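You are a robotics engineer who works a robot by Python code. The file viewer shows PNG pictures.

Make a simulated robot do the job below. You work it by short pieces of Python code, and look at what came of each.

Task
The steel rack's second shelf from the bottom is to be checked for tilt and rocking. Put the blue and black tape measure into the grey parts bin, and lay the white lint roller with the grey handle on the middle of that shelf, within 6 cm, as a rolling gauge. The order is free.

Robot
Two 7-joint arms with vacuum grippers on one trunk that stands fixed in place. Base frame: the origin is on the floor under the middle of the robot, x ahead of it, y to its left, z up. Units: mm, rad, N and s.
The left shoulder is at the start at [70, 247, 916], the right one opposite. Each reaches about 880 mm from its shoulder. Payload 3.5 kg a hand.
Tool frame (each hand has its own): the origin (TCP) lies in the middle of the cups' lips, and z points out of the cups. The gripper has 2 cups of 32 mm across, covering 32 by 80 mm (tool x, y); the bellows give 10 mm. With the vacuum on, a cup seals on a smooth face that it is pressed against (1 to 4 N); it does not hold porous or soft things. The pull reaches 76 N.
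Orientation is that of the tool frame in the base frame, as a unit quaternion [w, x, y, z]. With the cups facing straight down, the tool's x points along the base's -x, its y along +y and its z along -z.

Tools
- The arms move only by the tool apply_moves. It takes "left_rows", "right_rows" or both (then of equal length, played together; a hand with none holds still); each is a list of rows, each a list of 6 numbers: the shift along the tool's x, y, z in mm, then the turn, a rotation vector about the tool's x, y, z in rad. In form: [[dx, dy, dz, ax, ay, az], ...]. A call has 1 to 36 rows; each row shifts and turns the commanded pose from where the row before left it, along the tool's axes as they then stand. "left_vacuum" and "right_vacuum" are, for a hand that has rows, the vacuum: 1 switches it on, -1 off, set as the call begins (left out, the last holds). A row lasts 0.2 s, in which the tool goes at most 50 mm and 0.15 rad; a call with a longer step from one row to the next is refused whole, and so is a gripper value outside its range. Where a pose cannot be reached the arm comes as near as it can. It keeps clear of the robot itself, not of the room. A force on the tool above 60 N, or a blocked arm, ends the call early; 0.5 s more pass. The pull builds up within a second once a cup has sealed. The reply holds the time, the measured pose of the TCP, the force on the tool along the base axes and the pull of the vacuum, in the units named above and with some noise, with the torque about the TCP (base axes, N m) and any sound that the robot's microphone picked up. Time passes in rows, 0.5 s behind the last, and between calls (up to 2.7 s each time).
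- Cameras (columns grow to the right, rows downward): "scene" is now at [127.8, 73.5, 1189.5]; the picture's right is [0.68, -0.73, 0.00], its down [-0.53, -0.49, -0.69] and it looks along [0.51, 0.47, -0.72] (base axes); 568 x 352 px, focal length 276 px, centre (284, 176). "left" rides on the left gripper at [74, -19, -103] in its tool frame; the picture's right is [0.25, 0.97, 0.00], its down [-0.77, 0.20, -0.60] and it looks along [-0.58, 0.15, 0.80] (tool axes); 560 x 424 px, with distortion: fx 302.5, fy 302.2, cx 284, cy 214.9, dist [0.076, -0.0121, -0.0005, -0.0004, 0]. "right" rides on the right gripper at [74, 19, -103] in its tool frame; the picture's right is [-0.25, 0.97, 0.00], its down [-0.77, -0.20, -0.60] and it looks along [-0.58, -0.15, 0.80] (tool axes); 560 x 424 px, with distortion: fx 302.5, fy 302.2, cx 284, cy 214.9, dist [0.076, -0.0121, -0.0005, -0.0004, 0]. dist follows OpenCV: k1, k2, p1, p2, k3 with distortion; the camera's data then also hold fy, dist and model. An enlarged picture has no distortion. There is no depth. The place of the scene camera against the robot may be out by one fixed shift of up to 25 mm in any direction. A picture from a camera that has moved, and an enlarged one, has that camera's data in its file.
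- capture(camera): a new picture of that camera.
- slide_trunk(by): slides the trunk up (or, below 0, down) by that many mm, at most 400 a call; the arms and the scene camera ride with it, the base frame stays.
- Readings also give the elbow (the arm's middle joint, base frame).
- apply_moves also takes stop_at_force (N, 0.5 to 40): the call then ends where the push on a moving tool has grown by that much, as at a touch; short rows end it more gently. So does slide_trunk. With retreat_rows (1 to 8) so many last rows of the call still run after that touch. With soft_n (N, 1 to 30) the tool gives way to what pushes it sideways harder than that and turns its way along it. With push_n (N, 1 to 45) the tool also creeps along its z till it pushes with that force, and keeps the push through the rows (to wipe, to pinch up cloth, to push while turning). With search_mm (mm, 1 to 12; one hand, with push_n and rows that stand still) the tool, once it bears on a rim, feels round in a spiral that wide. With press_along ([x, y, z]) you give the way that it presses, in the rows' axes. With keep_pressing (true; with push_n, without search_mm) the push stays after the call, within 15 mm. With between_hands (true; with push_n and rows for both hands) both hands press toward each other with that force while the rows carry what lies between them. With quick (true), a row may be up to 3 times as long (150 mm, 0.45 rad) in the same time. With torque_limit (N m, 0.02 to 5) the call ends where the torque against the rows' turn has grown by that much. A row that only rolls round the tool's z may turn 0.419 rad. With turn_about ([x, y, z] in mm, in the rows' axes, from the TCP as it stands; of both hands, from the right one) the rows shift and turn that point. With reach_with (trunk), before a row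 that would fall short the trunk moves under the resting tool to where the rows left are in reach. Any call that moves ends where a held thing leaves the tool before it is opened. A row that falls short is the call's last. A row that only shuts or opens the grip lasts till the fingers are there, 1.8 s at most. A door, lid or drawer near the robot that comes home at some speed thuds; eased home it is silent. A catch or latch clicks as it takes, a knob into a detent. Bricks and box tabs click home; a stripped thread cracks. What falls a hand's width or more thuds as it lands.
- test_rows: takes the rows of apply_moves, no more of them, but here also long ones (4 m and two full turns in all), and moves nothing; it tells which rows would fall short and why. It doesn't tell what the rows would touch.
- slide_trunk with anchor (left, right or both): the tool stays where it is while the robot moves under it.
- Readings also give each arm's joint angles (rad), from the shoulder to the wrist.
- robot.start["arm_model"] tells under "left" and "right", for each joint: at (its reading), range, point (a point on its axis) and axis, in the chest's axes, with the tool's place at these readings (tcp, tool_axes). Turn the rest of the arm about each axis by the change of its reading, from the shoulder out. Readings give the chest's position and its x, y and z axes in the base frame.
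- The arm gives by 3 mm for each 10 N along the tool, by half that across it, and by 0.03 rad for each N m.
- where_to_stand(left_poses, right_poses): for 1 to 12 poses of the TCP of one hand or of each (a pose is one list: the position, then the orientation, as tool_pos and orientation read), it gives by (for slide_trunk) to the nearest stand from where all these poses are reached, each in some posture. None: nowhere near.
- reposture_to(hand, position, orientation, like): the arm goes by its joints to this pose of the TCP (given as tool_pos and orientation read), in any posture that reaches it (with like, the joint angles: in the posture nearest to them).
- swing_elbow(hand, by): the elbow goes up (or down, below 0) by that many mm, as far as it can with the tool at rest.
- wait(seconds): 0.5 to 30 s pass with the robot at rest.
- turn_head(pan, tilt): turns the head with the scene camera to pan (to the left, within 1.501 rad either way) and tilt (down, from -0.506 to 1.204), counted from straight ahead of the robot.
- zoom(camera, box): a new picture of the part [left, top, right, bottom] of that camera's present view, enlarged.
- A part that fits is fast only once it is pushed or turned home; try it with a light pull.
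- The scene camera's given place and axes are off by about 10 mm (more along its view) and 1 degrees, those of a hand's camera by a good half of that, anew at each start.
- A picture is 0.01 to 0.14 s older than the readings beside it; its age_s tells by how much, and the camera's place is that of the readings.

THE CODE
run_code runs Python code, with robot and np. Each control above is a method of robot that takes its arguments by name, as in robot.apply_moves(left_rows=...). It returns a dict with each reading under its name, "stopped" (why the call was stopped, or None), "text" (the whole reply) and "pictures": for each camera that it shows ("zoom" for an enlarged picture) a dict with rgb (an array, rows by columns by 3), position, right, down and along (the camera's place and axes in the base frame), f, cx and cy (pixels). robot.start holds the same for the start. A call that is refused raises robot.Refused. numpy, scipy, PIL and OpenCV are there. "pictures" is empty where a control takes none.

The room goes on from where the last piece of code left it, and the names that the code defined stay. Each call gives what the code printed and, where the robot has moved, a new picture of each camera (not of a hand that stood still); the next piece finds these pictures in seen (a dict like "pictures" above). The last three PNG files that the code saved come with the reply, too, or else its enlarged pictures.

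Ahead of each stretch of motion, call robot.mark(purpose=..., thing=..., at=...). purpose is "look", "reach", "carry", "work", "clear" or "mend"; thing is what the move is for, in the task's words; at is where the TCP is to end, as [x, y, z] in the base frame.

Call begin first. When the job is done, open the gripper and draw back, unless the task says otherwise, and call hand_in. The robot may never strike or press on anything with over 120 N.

Request:
begin()

```text
The code runs in /workdir/runs/start0.
t: 0.0
left_tool_pos: [346.6, 399.6, 1124.8]
left_orientation: [-0.002, 0.001, 1.0, 0.0]
left_contact_force: [-0.5, 0.5, 0.2]
left_wrist_torque: [-0.01, 0.01, -0.01]
left_pull: 0.1
left_joint angles: [2.957, -0.171, -0.585, 1.482, 1.457, -1.813, -2.016]
left_elbow: [157.4, 204.0, 1258.2]
right_tool_pos: [457.5, 21.6, 950.5]
right_orientation: [0.0, 0.0, 1.0, 0.001]
right_contact_force: [0.0, 0.4, 0.1]
right_wrist_torque: [0.03, 0.02, 0.01]
right_pull: 0.1
right_joint angles: [2.662, -0.066, 0.962, 1.543, 0.873, -1.105, 0.101]
right_elbow: [247.1, -195.3, 1221.7]
trunk travel left (down, up): [-412.0, 428.0]
chest position: [-0.1, 0.2, 917.2]
chest axes: [[1.0, 0.0003, -0.0001], [-0.0003, 1.0, -0.0001], [0.0001, 0.0001, 1.0]]
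head pan, tilt: [0.749, 0.81]
at 0 s; pictures: scene, right, left
```

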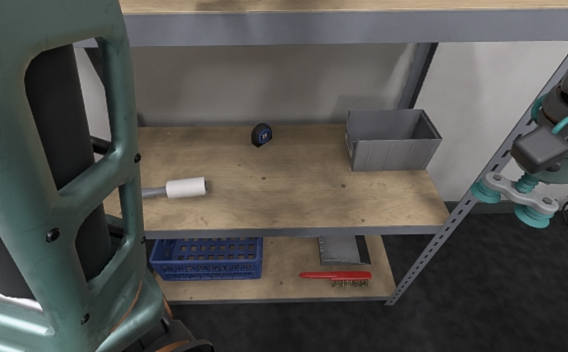

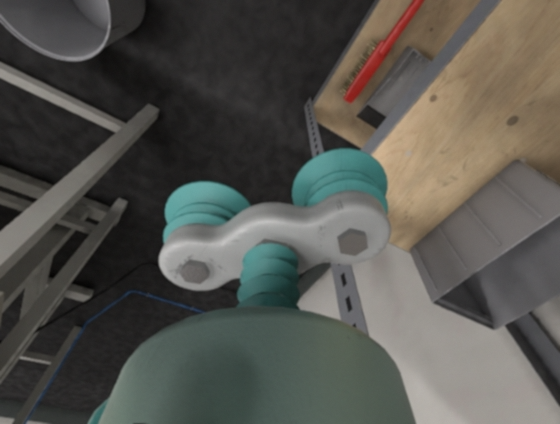

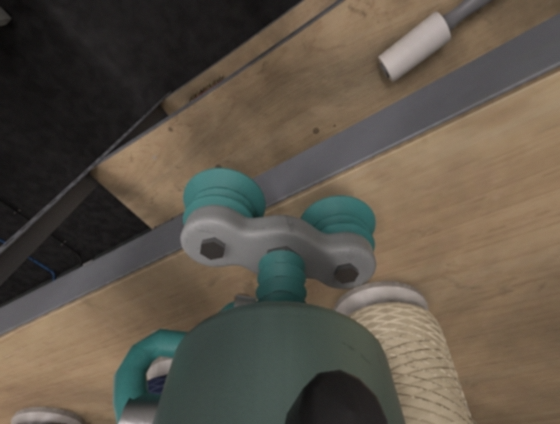

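```python
import numpy as np, json
from PIL import Image
s=robot.start
print(s.keys())
for k,p in s['pictures'].items():
    print(k,{a:(b if a!='rgb' else b.shape) for a,b in p.items()})
print(s['arm_model'])
for k in ['scene','left','right']:
    Image.fromarray(s['pictures'][k]['rgb']).resize((s['pictures'][k]['rgb'].shape[1]*2,s['pictures'][k]['rgb'].shape[0]*2),Image.LANCZOS).save(f'{k}0.png')
```

```text
dict_keys(['stopped', 'text', 't', 'left_tool_pos', 'left_orientation', 'left_contact_force', 'left_wrist_torque', 'left_pull', 'left_joint angles', 'left_elbow', 'right_tool_pos', 'right_orientation', 'right_contact_force', 'right_wrist_torque', 'right_pull', 'right_joint angles', 'right_elbow', 'trunk travel left (down, up)', 'chest position', 'chest axes', 'head pan, tilt', 'pictures', 'arm_model'])
scene {'position': array([ 127.8,   73.5, 1189.5]), 'right': array([ 0.6806, -0.7327,  0.    ]), 'down': array([-0.5307, -0.493 , -0.6894]), 'along': array([ 0.5051,  0.4692, -0.7244]), 'f': 276.0, 'cx': 284.0, 'cy': 176.0, 'age_s': 0.035, 'rgb': (352, 568, 3)}
right {'position': array([ 383.7,   39.4, 1053. ]), 'right': array([0.2519, 0.9677, 0.001 ]), 'down': array([ 0.7716, -0.2015,  0.6034]), 'along': array([ 0.5841, -0.1513, -0.7974]), 'f': 302.5, 'cx': 284.0, 'cy': 214.9, 'fy': 302.2, 'dist': array([ 0.076 , -0.0121, -0.0005, -0.0004,  0.    ]), 'model': 'radial', 'age_s': 0.019, 'rgb': (424, 560, 3)}
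left {'position': array([ 273.7,  380.9, 1227.1]), 'right': array([-2.525e-01,  9.676e-01, -1.000e-04]), 'down': array([0.7721, 0.2016, 0.6027]), 'along': array([ 0.5831,  0.1521, -0.7979]), 'f': 302.5, 'cx': 284.0, 'cy': 214.9, 'fy': 302.2, 'dist': array([ 0.076 , -0.0121, -0.0005, -0.0004,  0.    ]), 'model': 'radial', 'age_s': 0.048, 'rgb': (424, 560, 3)}
{'left': {'at': [2.95676, -0.17069, -0.58416, 1.48161, 1.45787, -1.81305, -2.01673], 'range': [[-1.15192, 2.96706], [-0.40143, 2.56563], [-2.56563, 2.56563], [0.03491, 2.51327], [-1.46608, 1.46608], [-2.00713, 2.00713], [-3.00197, 3.00197]], 'point': [[69.9, 174.1, 0.1], [69.9, 246.6, 0.1], [89.3, 228.4, 103.9], [160.6, 202.8, 344.3], [381.5, 330.8, 380.9], [349.1, 398.9, 399.7], [349.0, 398.9, 344.7]], 'axis': [[0.0, -1.0, -0.0001], [-0.983, 0.0, 0.1837], [-0.1811, 0.1699, -0.9687], [-0.5161, 0.8221, 0.2406], [0.1058, -0.2176, 0.9703], [0.9027, 0.4302, -0.002], [0.0027, -0.0011, 1.0]], 'slides': [False, False, False, False, False, False, False], 'tcp': [348.6, 399.1, 209.7], 'tool_axes': [[-1.0, 0.0012, 0.0027], [0.0012, 1.0, 0.0011], [-0.0027, 0.0011, -1.0]]}, 'right': {'at': [2.66128, -0.06685, 0.96133, 1.54357, 0.87179, -1.10392, 0.10105], 'range': [[-1.15192, 2.96706], [-0.40143, 2.56563], [-2.56563, 2.56563], [0.03491, 2.51327], [-1.46608, 1.46608], [-2.00713, 2.00713], [-3.00197, 3.00197]], 'point': [[69.9, -174.3, 0.1], [69.9, -246.8, 0.1], [119.3, -239.7, 94.9], [249.6, -197.6, 306.5], [390.1, 13.7, 260.3], [459.2, 20.7, 225.3], [459.2, 20.8, 170.3]], 'axis': [[0.0, -1.0, -0.0001], [0.8869, 0.0, -0.462], [0.4609, 0.0667, 0.8849], [-0.7449, 0.5711, 0.345], [-0.4477, -0.0444, -0.8931], [0.1006, -0.9949, -0.0009], [0.0001, 0.0009, -1.0]], 'slides': [False, False, False, False, False, False, False], 'tcp': [459.2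, 20.9, 35.3], 'tool_axes': [[-1.0, 0.0002, -0.0001], [0.0002, 1.0, 0.0009], [0.0001, 0.0009, -1.0]]}}
at 0 s; pictures: scene0.png, left0.png, right0.png
```

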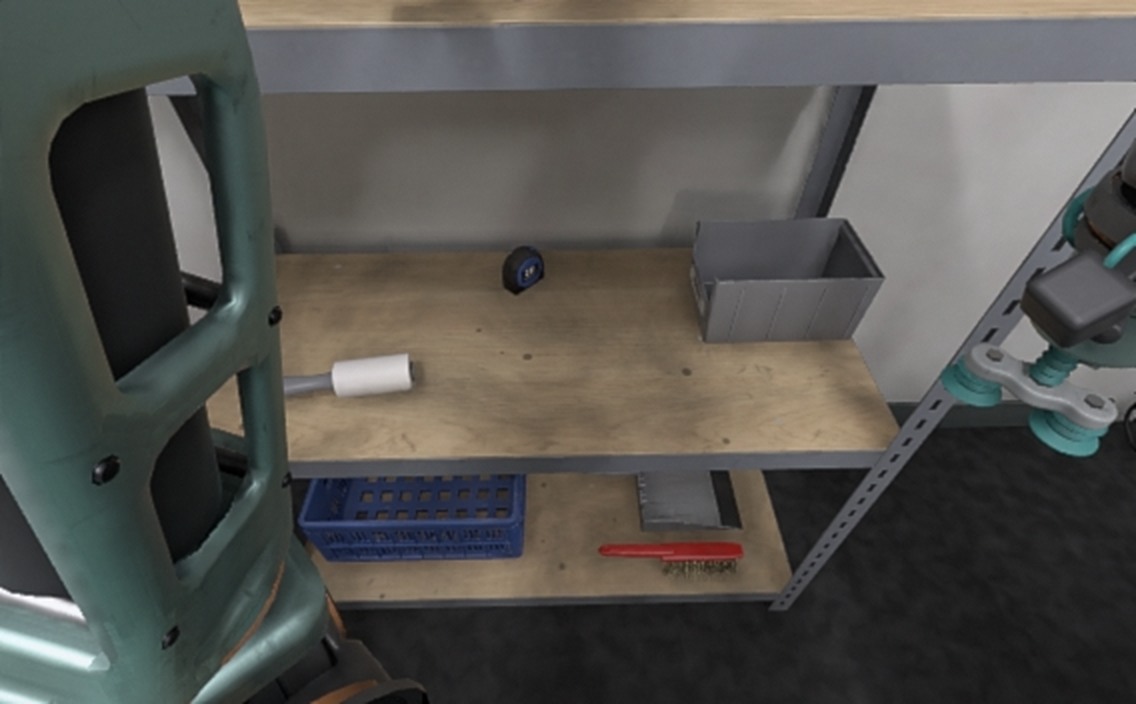

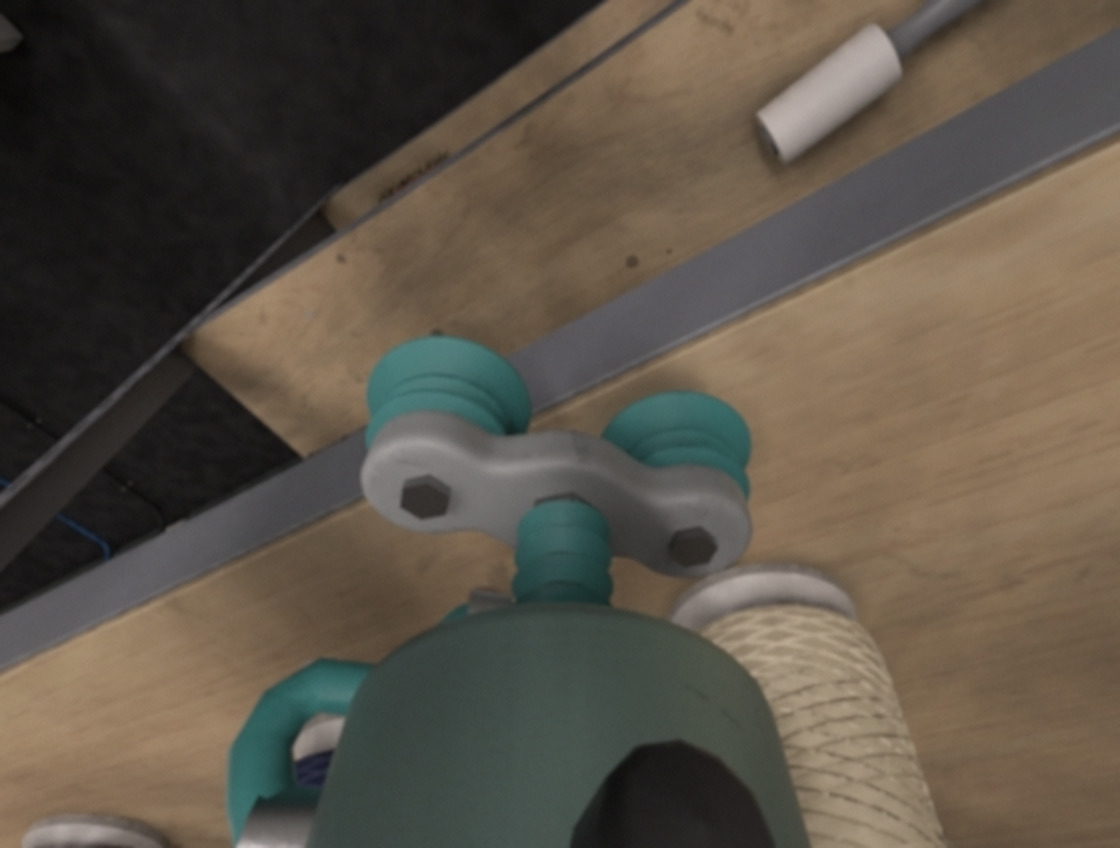

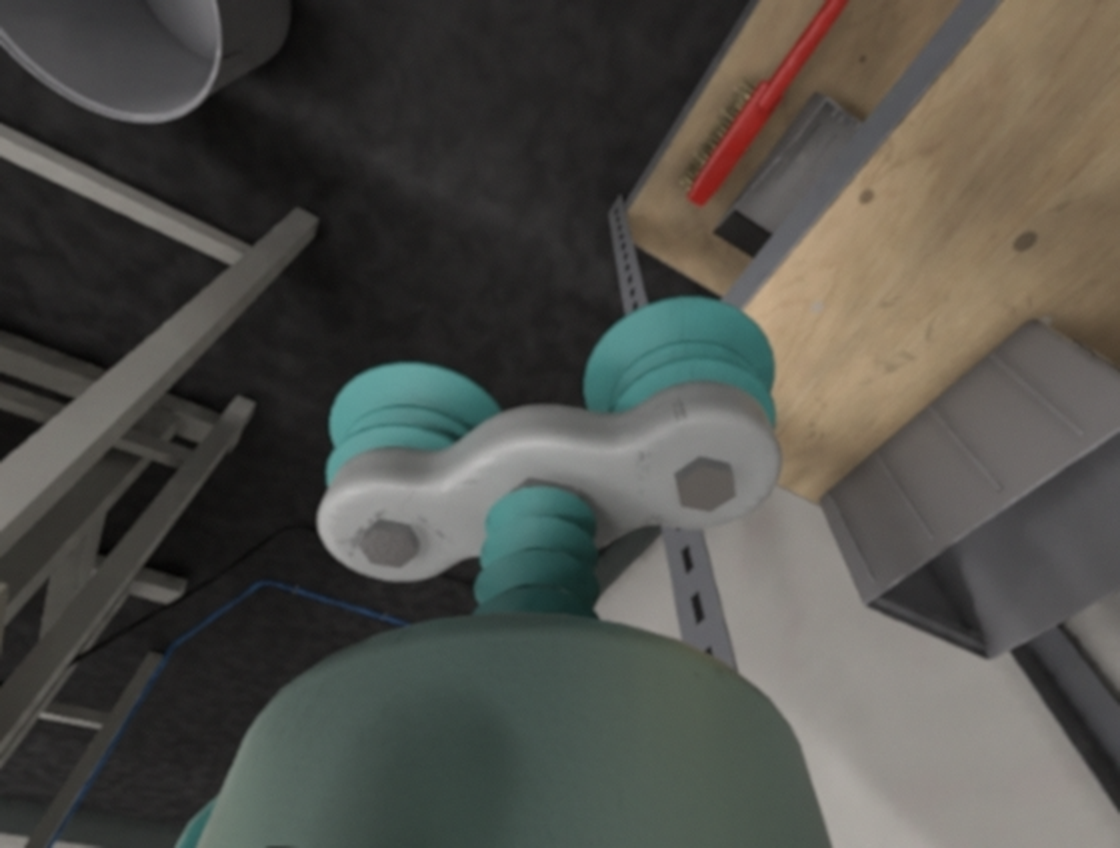

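```python
import cv2
from scipy.spatial.transform import Rotation as Rot
def ray(p,u,v):
    fx=p['f']; fy=p.get('fy',fx)
    x=(u-p['cx'])/fx; y=(v-p['cy'])/fy
    if p.get('dist') is not None:
        K=np.array([[fx,0,p['cx']],[0,fy,p['cy']],[0,0,1.]])
        x,y=cv2.undistortPoints(np.array([[[u,v]]],float),K,np.array(p['dist'],float))[0,0]
    d=np.array(p['right'])*x+np.array(p['down'])*y+np.array(p['along'])
    return np.array(p['position'],float),d/np.linalg.norm(d)
def onz(p,u,v,z):
    o,d=ray(p,u,v); return o+d*(z-o[2])/d[2]
def tri(rs):
    A=np.zeros((3,3));b=np.zeros(3)
    for o,d in rs:
        M=np.eye(3)-np.outer(d,d);A+=M;b+=M@o
    x=np.linalg.solve(A,b)
    return x,[round(float(np.linalg.norm(np.cross(x-o,d))),1) for o,d in rs]
def proj(p,X):
    X=np.atleast_2d(np.array(X,float))-p['position']
    x=X@p['right'];y=X@p['down'];z=X@p['along']
    x=x/z;y=y/z
    if p.get('dist') is not None:
        k1,k2,p1,p2,k3=p['dist'];r2=x*x+y*y
        c=1+k1*r2+k2*r2*r2+k3*r2**3
        x,y=x*c+2*p1*x*y+p2*(r2+2*x*x),y*c+p1*(r2+2*y*y)+2*p2*x*y
    return np.c_[p['cx']+p['f']*x,p['cy']+p.get('fy',p['f'])*y]
np.set_printoptions(precision=3,suppress=True)
S0,L0,R0=[s['pictures'][k] for k in ['scene','left','right']]
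z1=robot.zoom(camera='scene',box=[230,105,294,160])['pictures']['zoom']
z2=robot.zoom(camera='scene',box=[130,155,230,220])['pictures']['zoom']
z3=robot.zoom(camera='scene',box=[330,95,460,185])['pictures']['zoom']
for z in (z1,z2,z3): print({a:(b if a!='rgb' else b.shape) for a,b in z.items()})
```

```text
{'position': array([ 127.8,   73.5, 1189.5]), 'right': array([ 0.681, -0.733,  0.   ]), 'down': array([-0.531, -0.493, -0.689]), 'along': array([ 0.505,  0.469, -0.724]), 'f': 1766.3, 'cx': 424.8, 'cy': 454.4, 'age_s': 0.035, 'rgb': (352, 568, 3)}
{'position': array([ 127.8,   73.5, 1189.5]), 'right': array([ 0.681, -0.733,  0.   ]), 'down': array([-0.531, -0.493, -0.689]), 'along': array([ 0.505,  0.469, -0.724]), 'f': 1494.6, 'cx': 847.2, 'cy': 113.7, 'age_s': 0.035, 'rgb': (352, 568, 3)}
{'position': array([ 127.8,   73.5, 1189.5]), 'right': array([ 0.681, -0.733,  0.   ]), 'down': array([-0.531, -0.493, -0.689]), 'along': array([ 0.505,  0.469, -0.724]), 'f': 1079.4, 'cx': -150.1, 'cy': 316.8, 'age_s': 0.035, 'rgb': (352, 568, 3)}
at 0 s; pictures: 002_zoom.png, 003_zoom.png, 004_zoom.png
```

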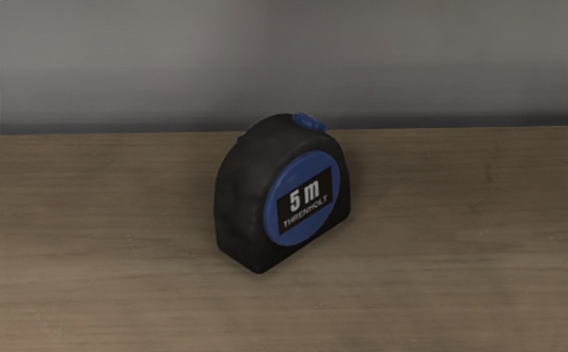

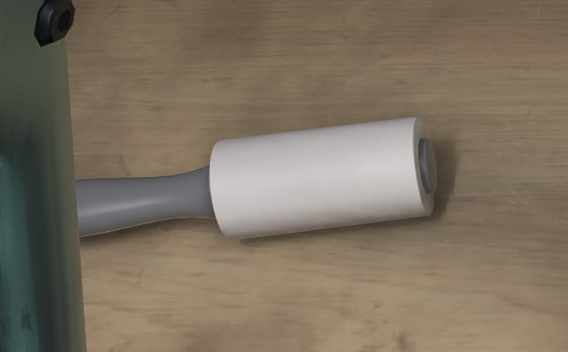

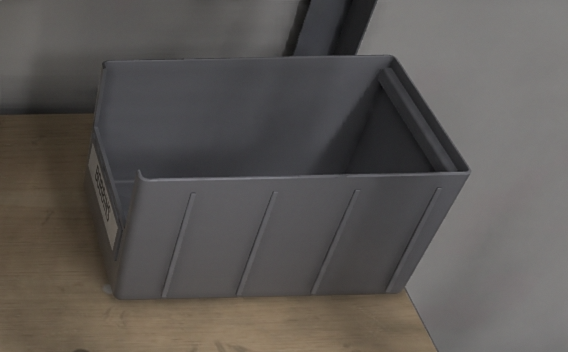

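```python
def r2(p,u,v): return ray(p,(u+0.5)/2-0.5,(v+0.5)/2-0.5)
def r2(p,u,v): return ray(p,u/2,v/2)
print('A',tri([r2(S0,527.5,357),r2(L0,632,261)]))
print('B',tri([r2(S0,686.5,372),r2(L0,437,333),r2(R0,1025,241)]))
print('C',tri([r2(S0,726,441),r2(L0,341,258),r2(R0,867,197)]))
print('small',tri([r2(S0,479,330),r2(L0,669,251)]))
print('roller end',tri([r2(S0,413,371),r2(L0,769,141)]))
print('bin FL bottom',tri([r2(S0,704,341),r2(R0,1037,321)]))
print('bin FR bottom',tri([r2(S0,850,339),r2(R0,823,497)]))
print('bin FR top',tri([r2(S0,884,277),r2(R0,868,604)]))
print('bin BR top',tri([r2(S0,846,218),r2(R0,990,657)]))
print('post foot',tri([r2(S0,780,609),r2(R0,616,202)]))
print('shelf2 FR',tri([r2(S0,890,451),r2(L0,190,335)]))
print('brush end',tri([r2(S0,743,550),r2(R0,695,200)]))
```

```text
A (array([509.413, 515.428, 567.493]), [1.8, 1.8])
B (array([633.369, 316.507, 596.345]), [9.7, 3.7, 7.1])
C (array([571.543, 208.96 , 592.533]), [7.4, 4.1, 5.8])
small (array([449.031, 529.707, 663.759]), [7.0, 7.0])
roller end (array([359.124, 596.815, 596.392]), [3.5, 3.5])
bin FL bottom (array([674.445, 314.657, 631.138]), [8.3, 8.3])
bin FR bottom (array([803.037, 160.502, 646.627]), [8.8, 8.8])
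bin FR top (array([787.154, 153.696, 769.313]), [8.4, 8.4])
bin BR top (array([860.349, 237.407, 778.888]), [6.3, 6.3])
post foot (array([688.765,  33.859,  63.113]), [5.5, 5.5])
shelf2 FR (array([729.099,  37.127, 564.357]), [5.0, 5.0])
brush end (array([673.537, 139.597, 193.264]), [4.7, 4.7])
at 0 s; pictures: none, as the robot has not moved
```

```python
def mosaic(cam,k=3):
    base=robot.capture(camera=cam)['pictures'][cam]
    H,W=base['rgb'].shape[:2]
    f=base['f']*k; cx=base['cx']*k; cy=base['cy']*k
    out=np.zeros((H*k,W*k,3),np.uint8)
    n=k+1
    for i in range(n):
        for j in range(n):
            x0=(W-W/k)*i/(n-1); y0=(H-H/k)*j/(n-1)
            z=robot.zoom(camera=cam,box=[int(x0),int(y0),min(W,int(x0+W/k)),min(H,int(y0+H/k))])['pictures']['zoom']
            Rz=np.array([z['right'],z['down'],z['along']]); Rb=np.array([base['right'],base['down'],base['along']])
            Kz=np.array([[z['f'],0,z['cx']-.5],[0,z.get('fy',z['f']),z['cy']-.5],[0,0,1]])
            Kb=np.array([[f,0,cx-.5],[0,f,cy-.5],[0,0,1]])
            Hm=Kb@Rb@np.linalg.inv(Rz)@np.linalg.inv(Kz)
            w=cv2.warpPerspective(z['rgb'],Hm,(W*k,H*k),flags=cv2.INTER_LINEAR)
            m=cv2.warpPerspective(np.full(z['rgb'].shape[:2],255,np.uint8),Hm,(W*k,H*k))==255
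            out[m]=w[m]
    print(cam,{a:b for a,b in z.items() if a!='rgb'})
    return dict(rgb=out,position=base['position'],right=base['right'],down=base['down'],along=base['along'],f=f,cx=cx,cy=cy)
MS=mosaic('scene');ML=mosaic('left');MR=mosaic('right')
for n,m in (('ms',MS),('ml',ML),('mr',MR)): Image.fromarray(m['rgb']).save(n+'.png')
```

```text
scene {'position': array([ 127.8,   73.5, 1189.5]), 'right': array([ 0.681, -0.733,  0.   ]), 'down': array([-0.531, -0.493, -0.689]), 'along': array([ 0.505,  0.469, -0.724]), 'f': 823.3, 'cx': -279.2, 'cy': -173.0, 'age_s': 0.035}
left {'position': array([ 273.7,  380.9, 1227.1]), 'right': array([-0.253,  0.968, -0.   ]), 'down': array([0.772, 0.202, 0.603]), 'along': array([ 0.583,  0.152, -0.798]), 'f': 919.4, 'cx': -249.6, 'cy': -194.5, 'age_s': 0.048}
right {'position': array([ 383.7,   39.4, 1053. ]), 'right': array([0.252, 0.968, 0.001]), 'down': array([ 0.772, -0.202,  0.603]), 'along': array([ 0.584, -0.151, -0.797]), 'f': 919.4, 'cx': -249.6, 'cy': -194.5, 'age_s': 0.019}
at 0 s; pictures: ms.png, ml.png, mr.png
```

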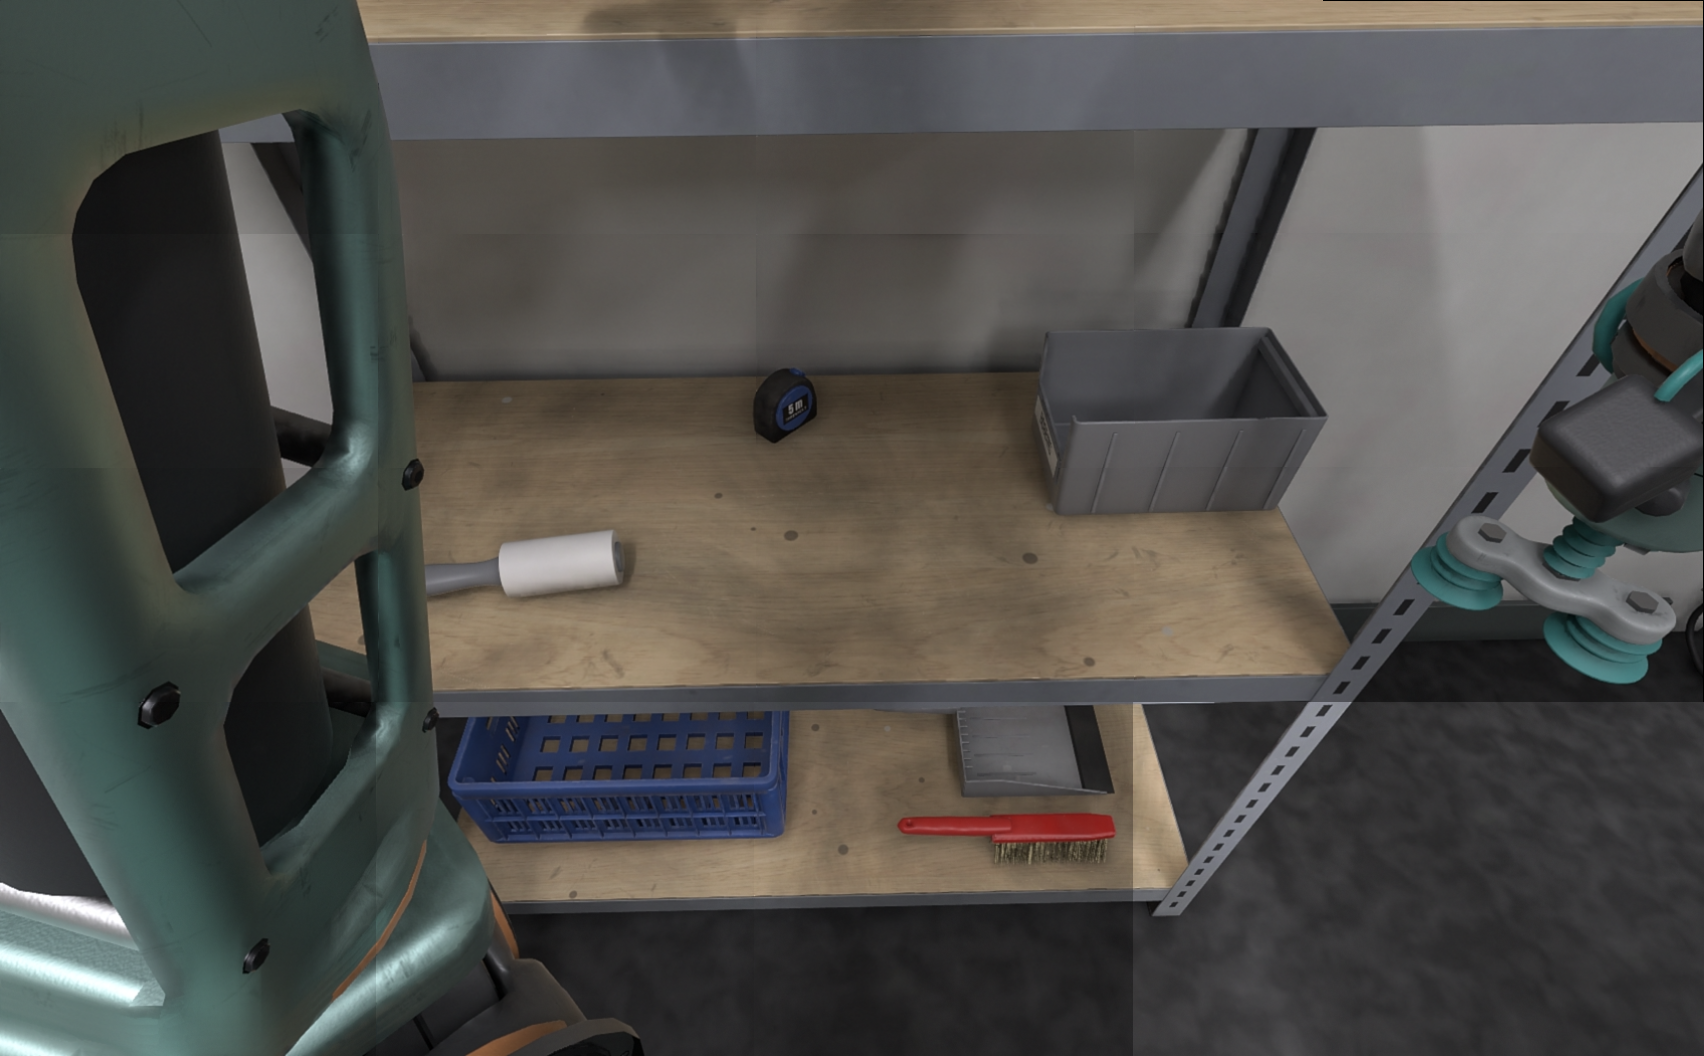

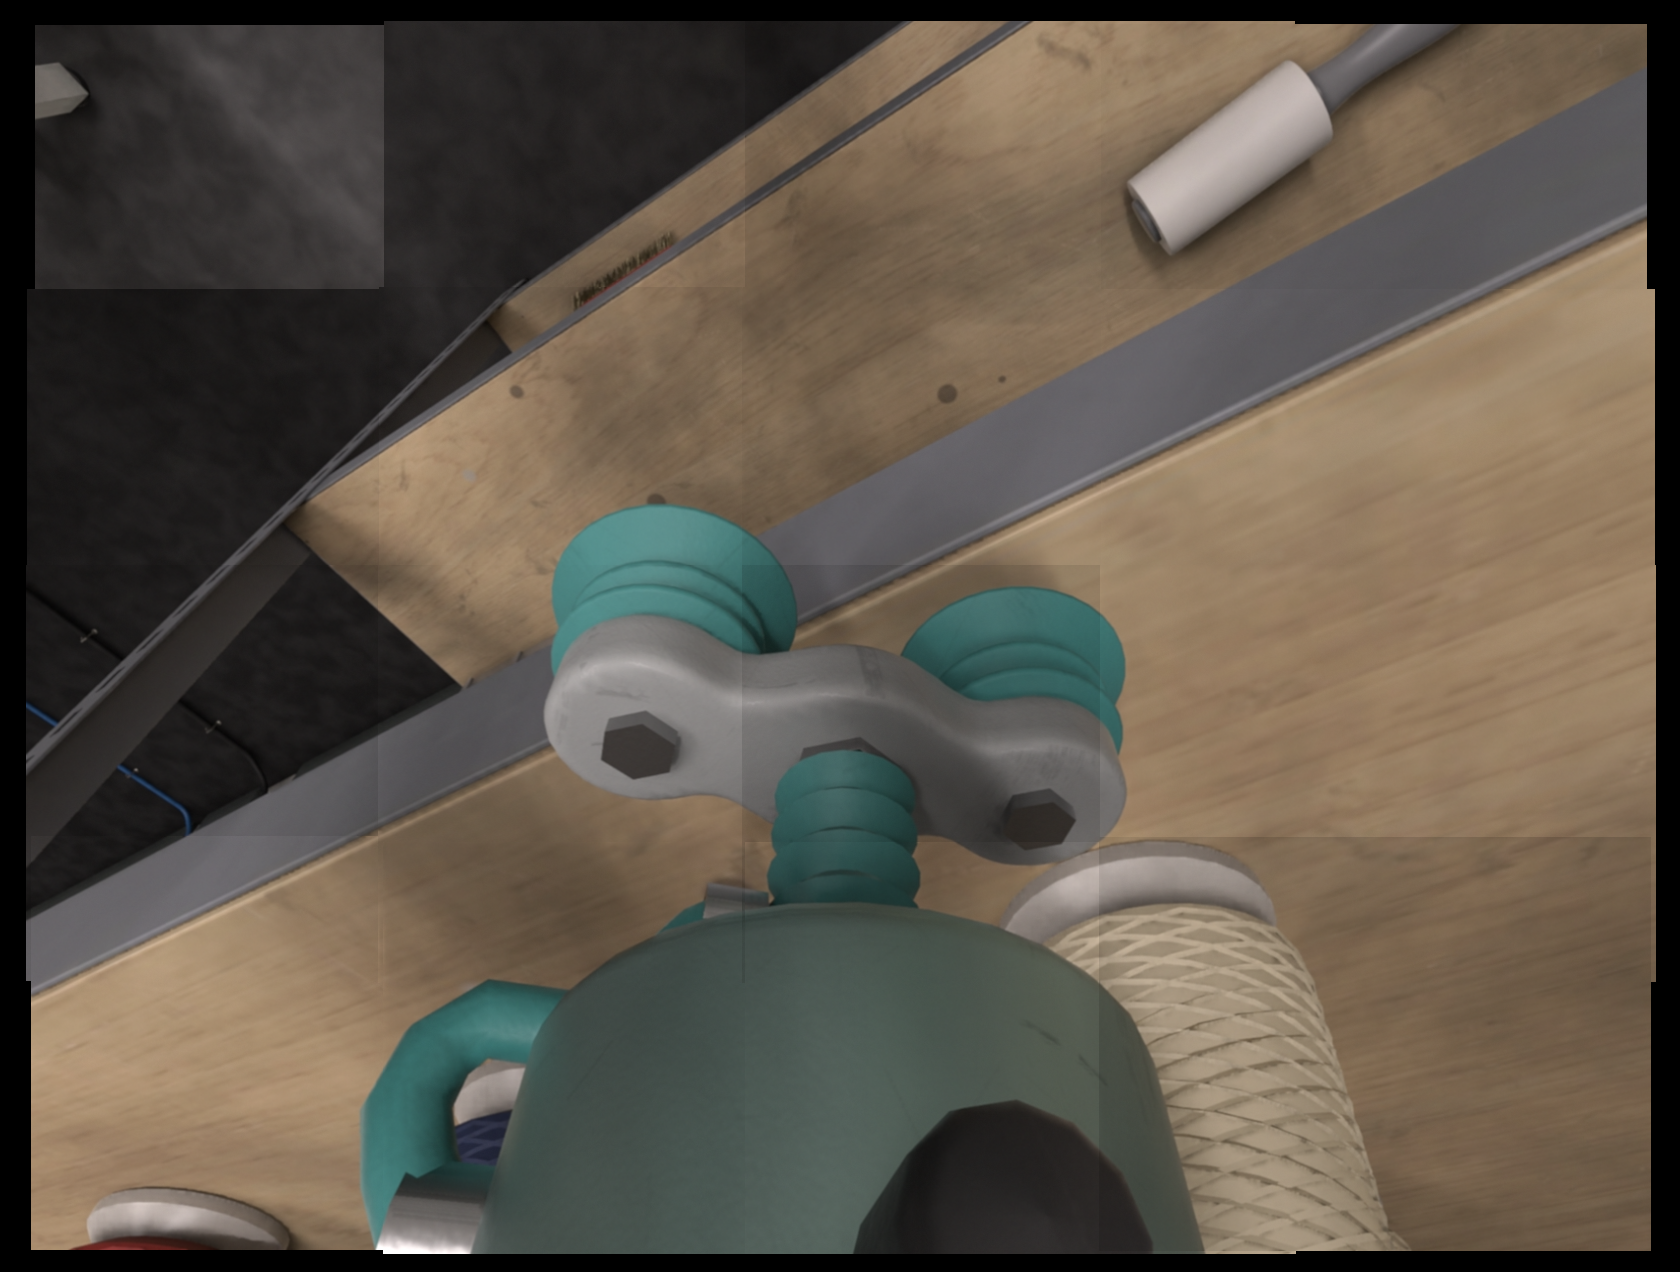

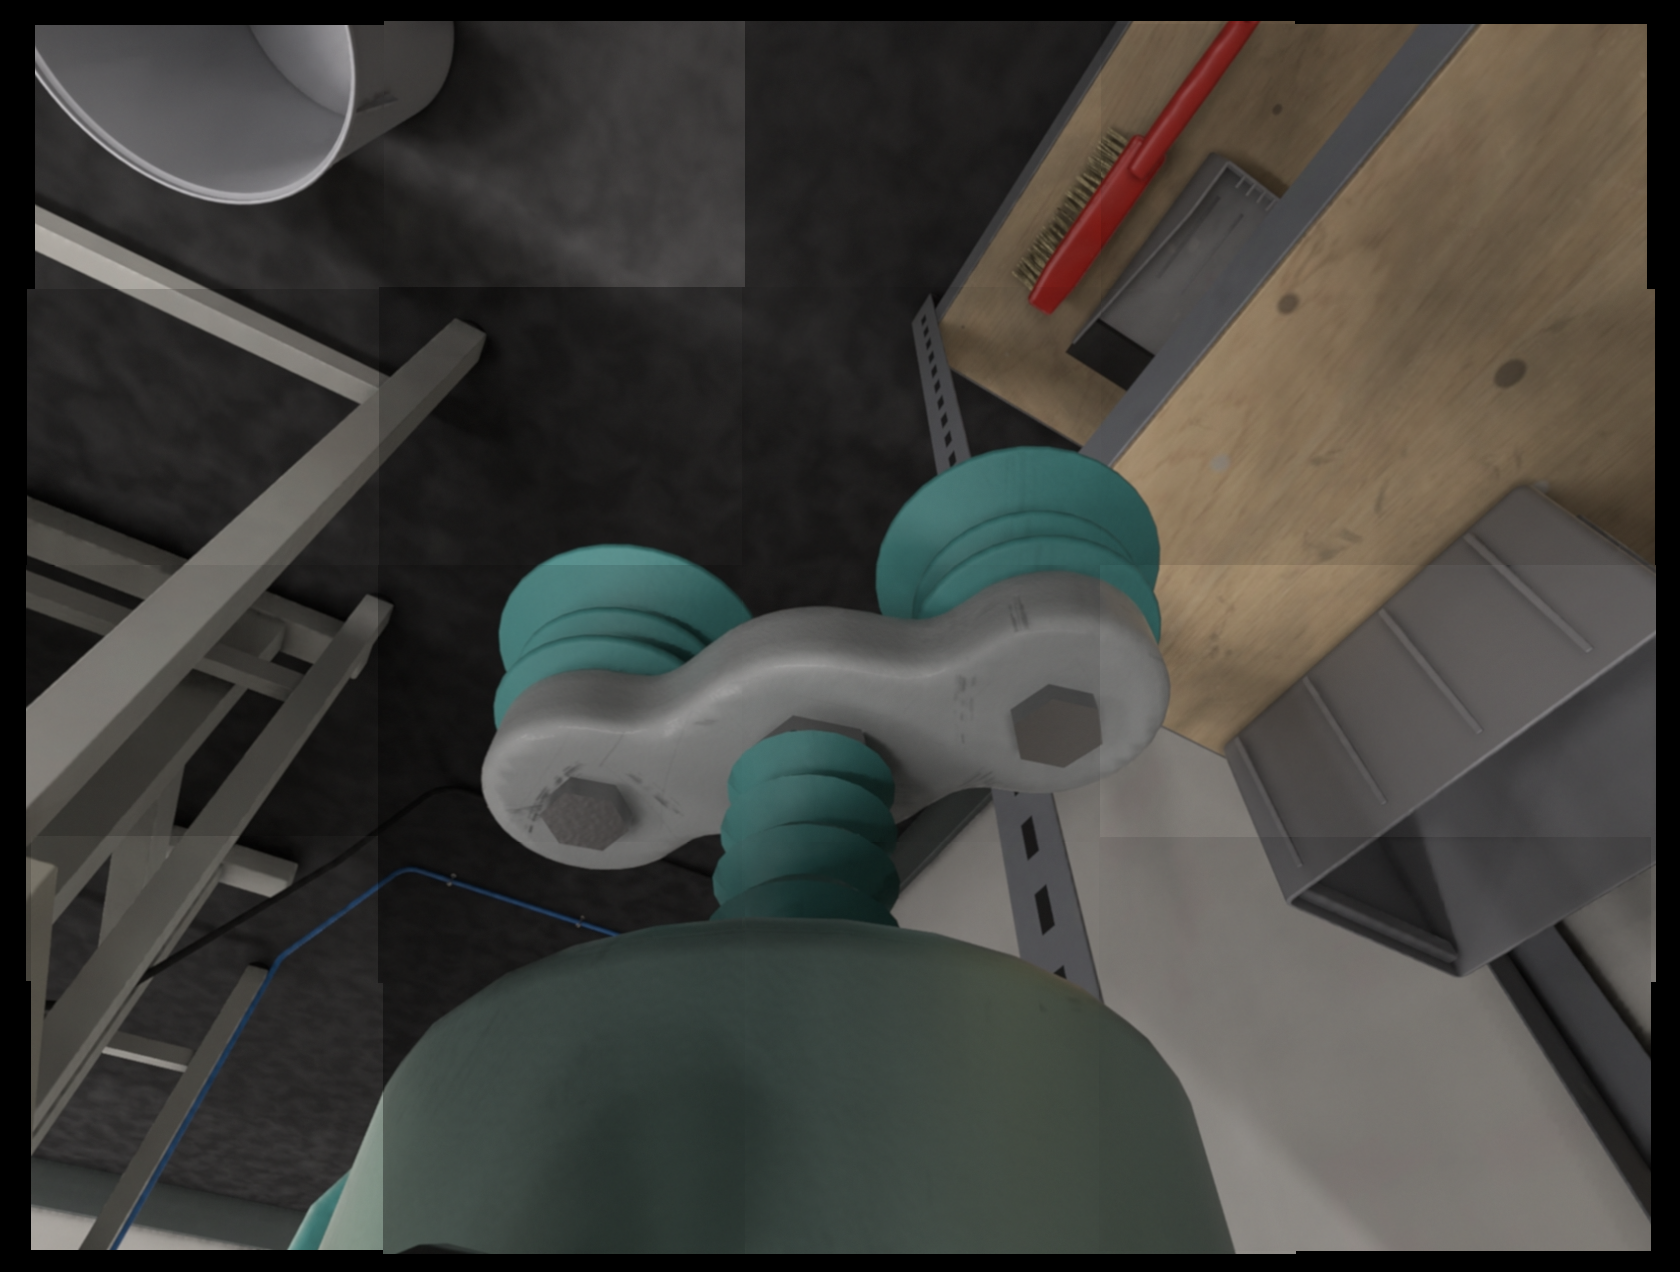

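```python
from scipy.optimize import least_squares
from scipy import ndimage as ndi
def q2R(q): return Rot.from_quat([q[1],q[2],q[3],q[0]]).as_matrix()
def R2q(R):
    q=Rot.from_matrix(R).as_quat(); return [float(q[3]),float(q[0]),float(q[1]),float(q[2])]
def pose(r,h): return np.array(r[h+'_tool_pos'],float),q2R(r[h+'_orientation'])
def refine_edge(img,pts,c,feat,rng=7):
    F=ndi.gaussian_filter(feat(img.astype(float)),1.0);out=[]
    for p in pts:
        p=np.array(p,float);d=p-c;d/=np.linalg.norm(d)
        t=np.arange(-rng,rng+.01,.25);P=p+t[:,None]*d
        v=ndi.map_coordinates(F,[P[:,1]-.5,P[:,0]-.5],order=1);g=-np.gradient(v)
        out.append(P[np.argmax(ndi.gaussian_filter1d(g,2))])
    return np.array(out)
teal=lambda I:(I[...,1]-I[...,0])
lipL={-24:refine_edge(ML['rgb'],[(553,590),(570,548),(610,516),(680,506),(710,513),(760,545),(790,585),(797,615)],np.array([675,600.]),teal),
       24:refine_edge(ML['rgb'],[(904,650),(930,618),(980,592),(1025,587),(1075,597),(1115,632),(1125,668)],np.array([1012,675.]),teal)}
lipR={-24:refine_edge(MR['rgb'],[(500,635),(512,595),(555,557),(610,545),(670,555),(720,583),(748,612)],np.array([628,640.]),teal),
       24:refine_edge(MR['rgb'],[(877,585),(888,530),(935,476),(1025,447),(1090,458),(1140,497),(1159,550)],np.array([1018,565.]),teal)}
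lipS={24:refine_edge(MS['rgb'],[(1413,565),(1422,587),(1445,603),(1475,610),(1498,603)],np.array([1458,578.]),teal,4),
      -24:refine_edge(MS['rgb'],[(1545,635),(1556,659),(1585,677),(1618,684),(1642,675)],np.array([1596,648.]),teal,4)}
print(lipL,lipR,lipS)
# views: picture + which camera; corrections are in camera axes
def corr(p,c):
    Rc=np.array([p['right'],p['down'],p['along']],float).T
    U,_,Vt=np.linalg.svd(Rc);Rc=U@Vt
    R2=Rc@Rot.from_rotvec(c[3:]).as_matrix()
    q=dict(p);q['position']=np.array(p['position'])+Rc@c[:3];q['right'],q['down'],q['along']=R2.T
    return q
views={'S':(MS,'scene'),'L':(ML,'left'),'R':(MR,'right')}
pts={ # name:(zname or None, obs)
'A':('h2',{'S':(791,535.5),'L':(947,393.5)}),
'A2':('h2',{'S':(753,528.5),'L':(1002,379)}),
'B':('h2',{'S':(1029.5,558),'L':(656,502),'R':(1510,373.5)}),
'C':('h2',{'S':(1089.5,661.5),'L':(517,391.5),'R':(1288,303.5)}),
'G':('h2',{'S':(1167,631),'L':(470,475),'R':(1219,463)}),
'E':('h1',{'S':(921.5,780),'R':(1277.5,109)}),
'dp':('h1',{'S':(1113,793),'R':(1067,351)}),
'bFR':('hb',{'S':(1326,416),'R':(1288,903)}),
'bBR':('hb',{'S':(1269,327),'R':(1461,975)}),
'r1':('hr',{'S':(1115,434),'R':(1589,650)}),
'r2':('hr',{'S':(1177,433),'R':(1480,731)}),
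'r3':('hr',{'S':(1241,432),'R':(1385,802)}),
'r4':('hr',{'S':(1304,430),'R':(1301,865)}),
'f1':('h0',{'S':(1153,916),'R':(931,294)}),
'f2':('h0',{'S':(1180,915),'R':(912,322)}),
}
# lines along rack u: name:(zname, obs lists)
lines={
'front2':('h2',{'S':[(440,691),(900,682),(1320,674)],'L':[(1030,23),(700,243),(320,494)],'R':[(1480,25),(1300,243),(1120,462)]}),
'back2':('h2',{'S':[(420,381),(740,376),(1030,372)]}),
'front3':('h3',{'S':[(375,43),(1000,35),(1700,26)],'L':[(1645,212),(1100,477),(35,990)]}),
'front3b':('h3b',{'S':[(395,140),(1000,132),(1700,122)],'L':[(1645,70),(1100,357),(35,913)]}),
}
lips=[('L',pose(s,'left'),lipL),('R',pose(s,'right'),lipR),('S',pose(s,'right'),lipS)]
def solve(verbose=True):
    names=[];x0=[]
    def add(n,v):
        v=np.atleast_1d(v);names.append((n,len(x0),len(v)));x0.extend(v)
    for c in('scene','left','right'):add(c,np.zeros(6))
    for v in views: add('v'+v,np.zeros(6))
    for n,v in dict(h1=130,h2=590,h3=1060,h3b=1020,hb=730,hr=720,yaw=0.75).items():add(n,v)
    for n,(zn,ob) in pts.items():
        X,_=tri([ray(views[v][0],*uv) for v,uv in ob.items()]);add('p'+n,X[:2] if zn else X)
    for n in lines:add('l'+n,500.)
    def un(x):
        d={n:(x[i:i+k] if k>1 else x[i]) for n,i,k in names};d['h0']=0.;return d
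    def res(x,lab=None):
        d=un(x);r=[]
        def put(n,v):
            r.extend(np.ravel(v))
            if lab is not None: lab.append((n,np.round(np.ravel(v),1)))
        V={v:corr(p,d[c]+d['v'+v]) for v,(p,c) in views.items()}
        put('ps',d['scene']/np.array([12,12,16,.012,.012,.012]))
        for c in('left','right'):put('p'+c,d[c]/np.array([4,4,5,.008,.008,.008]))
        for v in views:put('pv'+v,d['v'+v]/np.array([.6,.6,.6,.0015,.0015,.0015]))
        for n,(zn,ob) in pts.items():
            X=np.r_[d['p'+n],d[zn]] if zn else d['p'+n]
            for v,uv in ob.items():put(n+v,(proj(V[v],X)[0]-uv)/1.2)
        nv=np.array([np.cos(d['yaw']),np.sin(d['yaw']),0]);uu=np.array([nv[1],-nv[0],0])
        for n,(zn,ob) in lines.items():
            P=nv*d['l'+n]+[0,0,d[zn]]
            for v,l in ob.items():
                N=np.cross(P-V[v]['position'],uu);N/=np.linalg.norm(N)
                put(n+v,[ray(V[v],*uv)[1]@N*V[v]['f']/2 for uv in l])
        put('vert',[(d['lfront3b']-d['lfront2'])/3,(d['lfront3']-d['lfront2'])/3])
        for v,(T,R),lp in lips:
            for y,P in lp.items():
                c=T+R@[0,y,0];rr=[]
                for uv in P:
                    o,dd=ray(V[v],*uv);X=o+dd*((c-o)@R[:,2])/(dd@R[:,2]);rr.append((np.linalg.norm(X-c)-16)/.6)
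                put('lip'+v,rr)
        return np.array(r)
    o=least_squares(res,np.array(x0,float),loss='soft_l1',x_scale='jac')
    d=un(o.x);sd=un(np.sqrt(np.diag(np.linalg.pinv(o.jac.T@o.jac))))
    lab=[];res(o.x,lab)
    if verbose:
        for n,v in lab:
            if np.abs(v).max()>1.2:print(n,v)
        for n in d:
            if n[0]!='v':print(n,np.round(d[n],3),'+-',np.round(sd[n],3))
    return d
D=solve()
```

```text
{-24: array([[552.003, 589.918],
       [567.312, 546.669],
       [608.776, 514.418],
       [680.013, 505.75 ],
       [710.   , 513.   ],
       [761.889, 543.778],
       [790.992, 584.871],
       [796.504, 614.939]]), 24: array([[ 903.513,  649.887],
       [ 929.795,  617.857],
       [ 980.09 ,  592.233],
       [1025.037,  586.753],
       [1074.529,  597.583],
       [1115.231,  631.904],
       [1125.   ,  668.   ]])} {-24: array([[498.751, 634.951],
       [510.602, 594.457],
       [554.505, 556.437],
       [609.86 , 544.263],
       [670.664, 553.655],
       [722.338, 581.552],
       [749.461, 611.659]]), 24: array([[ 875.762,  585.176],
       [ 887.759,  529.935],
       [ 935.512,  476.548],
       [1025.044,  446.251],
       [1090.   ,  458.   ],
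       [1140.218,  496.878],
       [1159.746,  549.921]])} {24: array([[1411.079,  564.445],
       [1422.728,  586.818],
       [1445.231,  602.556],
       [1475.117,  610.221],
       [1498.212,  603.132]]), -24: array([[1544.273,  634.815],
       [1559.857,  657.939],
       [1585.798,  674.896],
       [1617.87 ,  683.787],
       [1643.94 ,  676.139]])}
ps [ 1.1 -0.5 -0.4  1.8 -1.7 -1.2]
pleft [ 0.1 -0.9  0.  -2.2 -0.1 -1. ]
pright [ 0.7  0.1  3.6 -2.   2.7  0.6]
AS [0.1 1.5]
A2S [0.3 1.9]
BL [1.3 0.5]
bFRS [ 1.3 -0.1]
bBRS [-1.7  0.3]
f2S [-1.1  1.3]
front2L [-1.3 -1.3 -0.3]
back2S [-210.7 -233.5 -229.6]
lipS [-0.9 -1.4 -0.5  0.1  0.6]
scene [13.292 -5.576 -6.144  0.022 -0.021 -0.015] +- [2.541 3.148 1.823 0.008 0.005 0.004]
left [ 0.436 -3.709  0.247 -0.018 -0.001 -0.008] +- [0.835 0.893 1.233 0.005 0.004 0.005]
right [ 2.817  0.461 18.197 -0.016  0.022  0.005] +- [1.063 0.879 1.079 0.006 0.008 0.005]
h1 114.051 +- 12.866
h2 610.451 +- 5.284
h3 1095.157 +- 1.62
h3b 1055.469 +- 1.627
hb 739.149 +- 10.601
hr 724.527 +- 6.748
yaw 0.795 +- 0.005
pA [501.834 508.425] +- [2.955 2.921]
pA2 [481.723 542.21 ] +- [2.976 3.149]
pB [642.275 321.841] +- [3.196 2.582]
pC [579.43  213.573] +- [2.598 1.95 ]
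pG [655.794 182.121] +- [3.095 2.228]
pE [612.297 397.802] +- [6.273 5.348]
pdp [785.1   192.862] +- [7.782 5.266]
pbFR [861.165 176.357] +- [13.47   3.793]
pbBR [965.511 281.37 ] +- [15.806  6.286]
pr1 [725.081 307.223] +- [5.621 3.548]
pr2 [766.153 267.588] +- [6.128 3.135]
pr3 [807.8  227.75] +- [6.637 2.837]
pr4 [849.876 187.859] +- [7.158 2.74 ]
pf1 [730.719  69.498] +- [7.385 6.194]
pf2 [756.762  42.738] +- [7.657 6.187]
lfront2 542.461 +- 2.371
lback2 -30247335212.097 +- 0.0
lfront3 539.068 +- 1.031
lfront3b 539.069 +- 0.929
h0 0.0 +- 0.0
at 0 s; pictures: none, as the robot has not moved
```

```python
back=lines.pop('back2')
D=solve()
def CV(v): return corr(views[v][0],D[views[v][1]]+D['v'+v])
def frame():
    global nv,uu
    nv=np.array([np.cos(D['yaw']),np.sin(D['yaw']),0]);uu=np.array([nv[1],-nv[0],0])
frame()
def rk(X): X=np.array(X);return np.array([X@uu,X@nv,X[2]])
def bs(u,n,z): return uu*u+nv*n+np.array([0,0,z])
S=CV('S');L=CV('L');Rr=CV('R');h2=D['h2']
for n,uv in dict(back1=(420,381),back2=(740,376),back3=(1030,372),r1=(1279,510),r2=(1349,641),l1=(310,606),l2=(355,561),l3=(372,548),tape_near=(774,443),tape_r=(817,414),tape_l=(755,432),binFL=(1058,514),binFR=(1275,509)).items(): print(n,rk(onz(S,*uv,h2)))
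for uv in [(310,552),(465,688)]:print('L right edge',rk(onz(L,*uv,h2)))
for uv in [(1163,728),(1225,757)]:print('R right edge',rk(onz(Rr,*uv,h2)))
for n,uv in dict(a=(1074,421),b=(1047,332),c=(1269,327),d=(1326,416)).items(): print('bin',n,rk(onz(S,*uv,D['hb'])))
for n,a,b in [('end',(619,558),(1146,220)),('neck',(503,571),(1311,98))]:
    X,e=tri([ray(S,*a),ray(L,*b)]);print(n,rk(X),e)
print('foot',rk(np.r_[D['pf1'],0]),rk(np.r_[D['pf2'],0]))
for h in('left','right'):print(h,rk(s[h+'_tool_pos']),rk(s[h+'_elbow']))
print('shoulders',rk([70,247,916]),rk([70,-247,916]))
```

```text
ps [ 0.7 -1.4 -0.5 -0.6 -1.4 -0.8]
pright [ 1.4  0.5  3.7  0.1 -0.4 -0.1]
bBRS [-1.3  0.4]
scene [  8.962 -16.841  -7.789  -0.008  -0.016  -0.009] +- [2.08  2.095 1.648 0.005 0.004 0.004]
left [ 0.606 -2.095  0.94  -0.004 -0.002 -0.003] +- [0.801 0.747 1.142 0.004 0.004 0.004]
right [ 5.618  2.189 18.357  0.001 -0.003 -0.001] +- [0.857 0.765 1.044 0.004 0.005 0.004]
h1 90.509 +- 10.875
h2 594.813 +- 3.976
h3 1093.426 +- 1.379
h3b 1053.992 +- 1.425
hb 714.743 +- 8.812
hr 705.373 +- 5.315
yaw 0.786 +- 0.004
pA [499.55 508.96] +- [2.204 2.516]
pA2 [479.373 543.574] +- [2.224 2.679]
pB [640.671 317.455] +- [2.477 2.124]
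pC [577.152 209.065] +- [2.039 1.57 ]
pG [654.248 176.221] +- [2.478 1.772]
pE [599.289 385.041] +- [4.593 4.245]
pdp [772.628 175.622] +- [6.007 3.718]
pbFR [875.805 173.172] +- [11.914  3.229]
pbBR [977.083 277.95 ] +- [14.108  5.475]
pr1 [730.152 306.211] +- [4.992 3.292]
pr2 [771.574 265.149] +- [5.463 2.89 ]
pr3 [813.495 223.912] +- [5.95  2.551]
pr4 [855.846 182.702] +- [6.44  2.357]
pf1 [706.176  48.639] +- [4.568 4.005]
pf2 [731.748  22.041] +- [4.691 4.06 ]
lfront2 539.879 +- 1.7
lfront3 539.194 +- 0.927
lfront3b 538.444 +- 0.864
h0 0.0 +- 0.0
back1 [-466.78   981.119  594.813]
back2 [-76.526 980.697 594.813]
back3 [279.22  979.229 594.813]
r1 [495.759 736.761 594.813]
r2 [497.341 572.752 594.813]
l1 [-452.93   634.813  594.813]
l2 [-432.503  689.914  594.813]
l3 [-422.23   706.752  594.813]
tape_near [-29.278 855.003 594.813]
tape_r [ 18.474 904.939 594.813]
tape_l [-51.752 874.563 594.813]
binFL [267.562 736.7   594.813]
binFR [492.186 738.293 594.813]
L right edge [500.642 572.144 594.813]
L right edge [496.533 741.061 594.813]
R right edge [498.193 690.636 594.813]
R right edge [497.021 744.811 594.813]
bin a [261.909 740.313 714.743]
bin b [263.121 885.229 714.743]
bin c [497.072 887.96  714.743]
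bin d [496.633 741.399 714.743]
end [-164.958  665.55   619.704] [0.2, 0.2]
neck [-268.034  649.753  622.612] [0.4, 0.4]
foot [465.392 533.349   0.   ] [502.28  532.593   0.   ]
left [ -37.039  527.674 1124.8  ] [ -32.739  255.576 1258.2  ]
right [308.509 338.519 950.5  ] [ 312.854   36.369 1221.7  ]
shoulders [-124.972  224.257  916.   ] [ 224.049 -125.344  916.   ]
at 0 s; pictures: none, as the robot has not moved
```

```python
AM=s['arm_model']
def fk(q,h='left',chest=np.array([0,0,917.2])):
    m=AM[h];R=np.eye(3);t=np.zeros(3);P=[];A=[]
    for i in range(7):
        p=np.array(m['point'][i]);a=np.array(m['axis'][i]);a=a/np.linalg.norm(a)
        P.append(R@p+t+chest);A.append(R@a)
        Ri=Rot.from_rotvec(a*(q[i]-m['at'][i])).as_matrix()
        t=t+R@(p-Ri@p);R=R@Ri
    return R@np.array(m['tcp'])+t+chest,R@np.array(m['tool_axes']).T,np.array(P),np.array(A)
print(fk(np.zeros(7)))
for n,uv in dict(ladfoot1=(470,335),ladfoot2=(378,603),ladfoot3=(256,970),bucket=(400,100)).items():print(n,onz(Rr,*uv,0))
zt=robot.zoom(camera='scene',box=[242,118,282,152])['pictures']['zoom']
im=(255*(zt['rgb']/255.)**0.55).astype(np.uint8)
Image.fromarray(im).resize((1704,1056),Image.LANCZOS).save('t.png')
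print({a:b for a,b in zt.items() if a!='rgb'})
def Rtool(z,x):
    z=np.array(z,float);z/=np.linalg.norm(z);x=np.array(x,float);x-=z*(x@z);x/=np.linalg.norm(x);return np.c_[x,np.cross(z,x),z]
tc=bs(-17,890,595+35);print('tape',tc,'bin',bs(340,812,595),'roller',bs(-216,657,648),'mid',bs(0,760,595))
for t in(0,15,30):
    a=np.radians(t);z=np.array([np.sin(a),0,-np.cos(a)]);R=Rtool(z,[-1,0,0])
    for nm,c in(('tape',tc),('bin',bs(340,812,635))):
        print(t,nm,robot.where_to_stand(left_poses=[list(c-35*z)+R2q(R)])['text'])
print(robot.test_rows(left_rows=[[90,-90,0,0,0,0],[0,0,150,0,0,0]]))
```

```text
(array([ 69.769, 246.843,  36.263]), array([[-1.,  0.,  0.],
       [ 0.,  1.,  0.],
       [-0.,  0., -1.]]), array([[ 69.9  , 174.1  , 917.3  ],
       [ 69.899, 246.6  , 917.314],
       [ 69.906, 246.623, 810.16 ],
       [ 38.842, 246.677, 560.028],
       [ 69.875, 246.767, 303.986],
       [ 69.871, 246.773, 226.263],
       [ 69.798, 246.765, 171.263]]), array([[ 0., -1., -0.],
       [ 1.,  0.,  0.],
       [-0., -0.,  1.],
       [-0.,  1.,  0.],
       [ 1., -0.,  0.],
       [-0., -1., -0.],
       [-0., -0.,  1.]]))
ladfoot1 [ 618.053 -469.59     0.   ]
ladfoot2 [ 921.019 -778.439    0.   ]
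ladfoot3 [ 1639.73  -1501.462     0.   ]
bucket [ 391.401 -421.19     0.   ]
{'position': array([ 127.8,   73.5, 1189.5]), 'right': array([ 0.681, -0.733,  0.   ]), 'down': array([-0.531, -0.493, -0.689]), 'along': array([ 0.505,  0.469, -0.724]), 'f': 2857.3, 'cx': 511.8, 'cy': 600.5, 'age_s': 0.035}
tape [616.772 641.858 630.   ] bin [814.31 334.43 595.  ] roller [311.322 617.563 648.   ] mid [536.955 537.847 595.   ]
0 tape by: None
0 bin by: None
15 tape by: 0.0
15 bin by: None
30 tape by: -100.0
30 bin by: 0.0
{'stopped': None, 'text': "left hand would fall short: row 1, 2 (row 1: the arm would meet the robot's body; short by 84.0 mm and 0.0 rad; another posture of the arm reaches the last pose; with reach_with the robot looks for a place from which the rows are in reach)", 'left hand would fall short': "row 1, 2 (row 1: the arm would meet the robot's body; short by 84.0 mm and 0.0 rad; another posture of the arm reaches the last pose; with reach_with the robot looks for a place from which the rows are in reach)", 'pictures': {}}
at 0 s; pictures: scene, t.png
```

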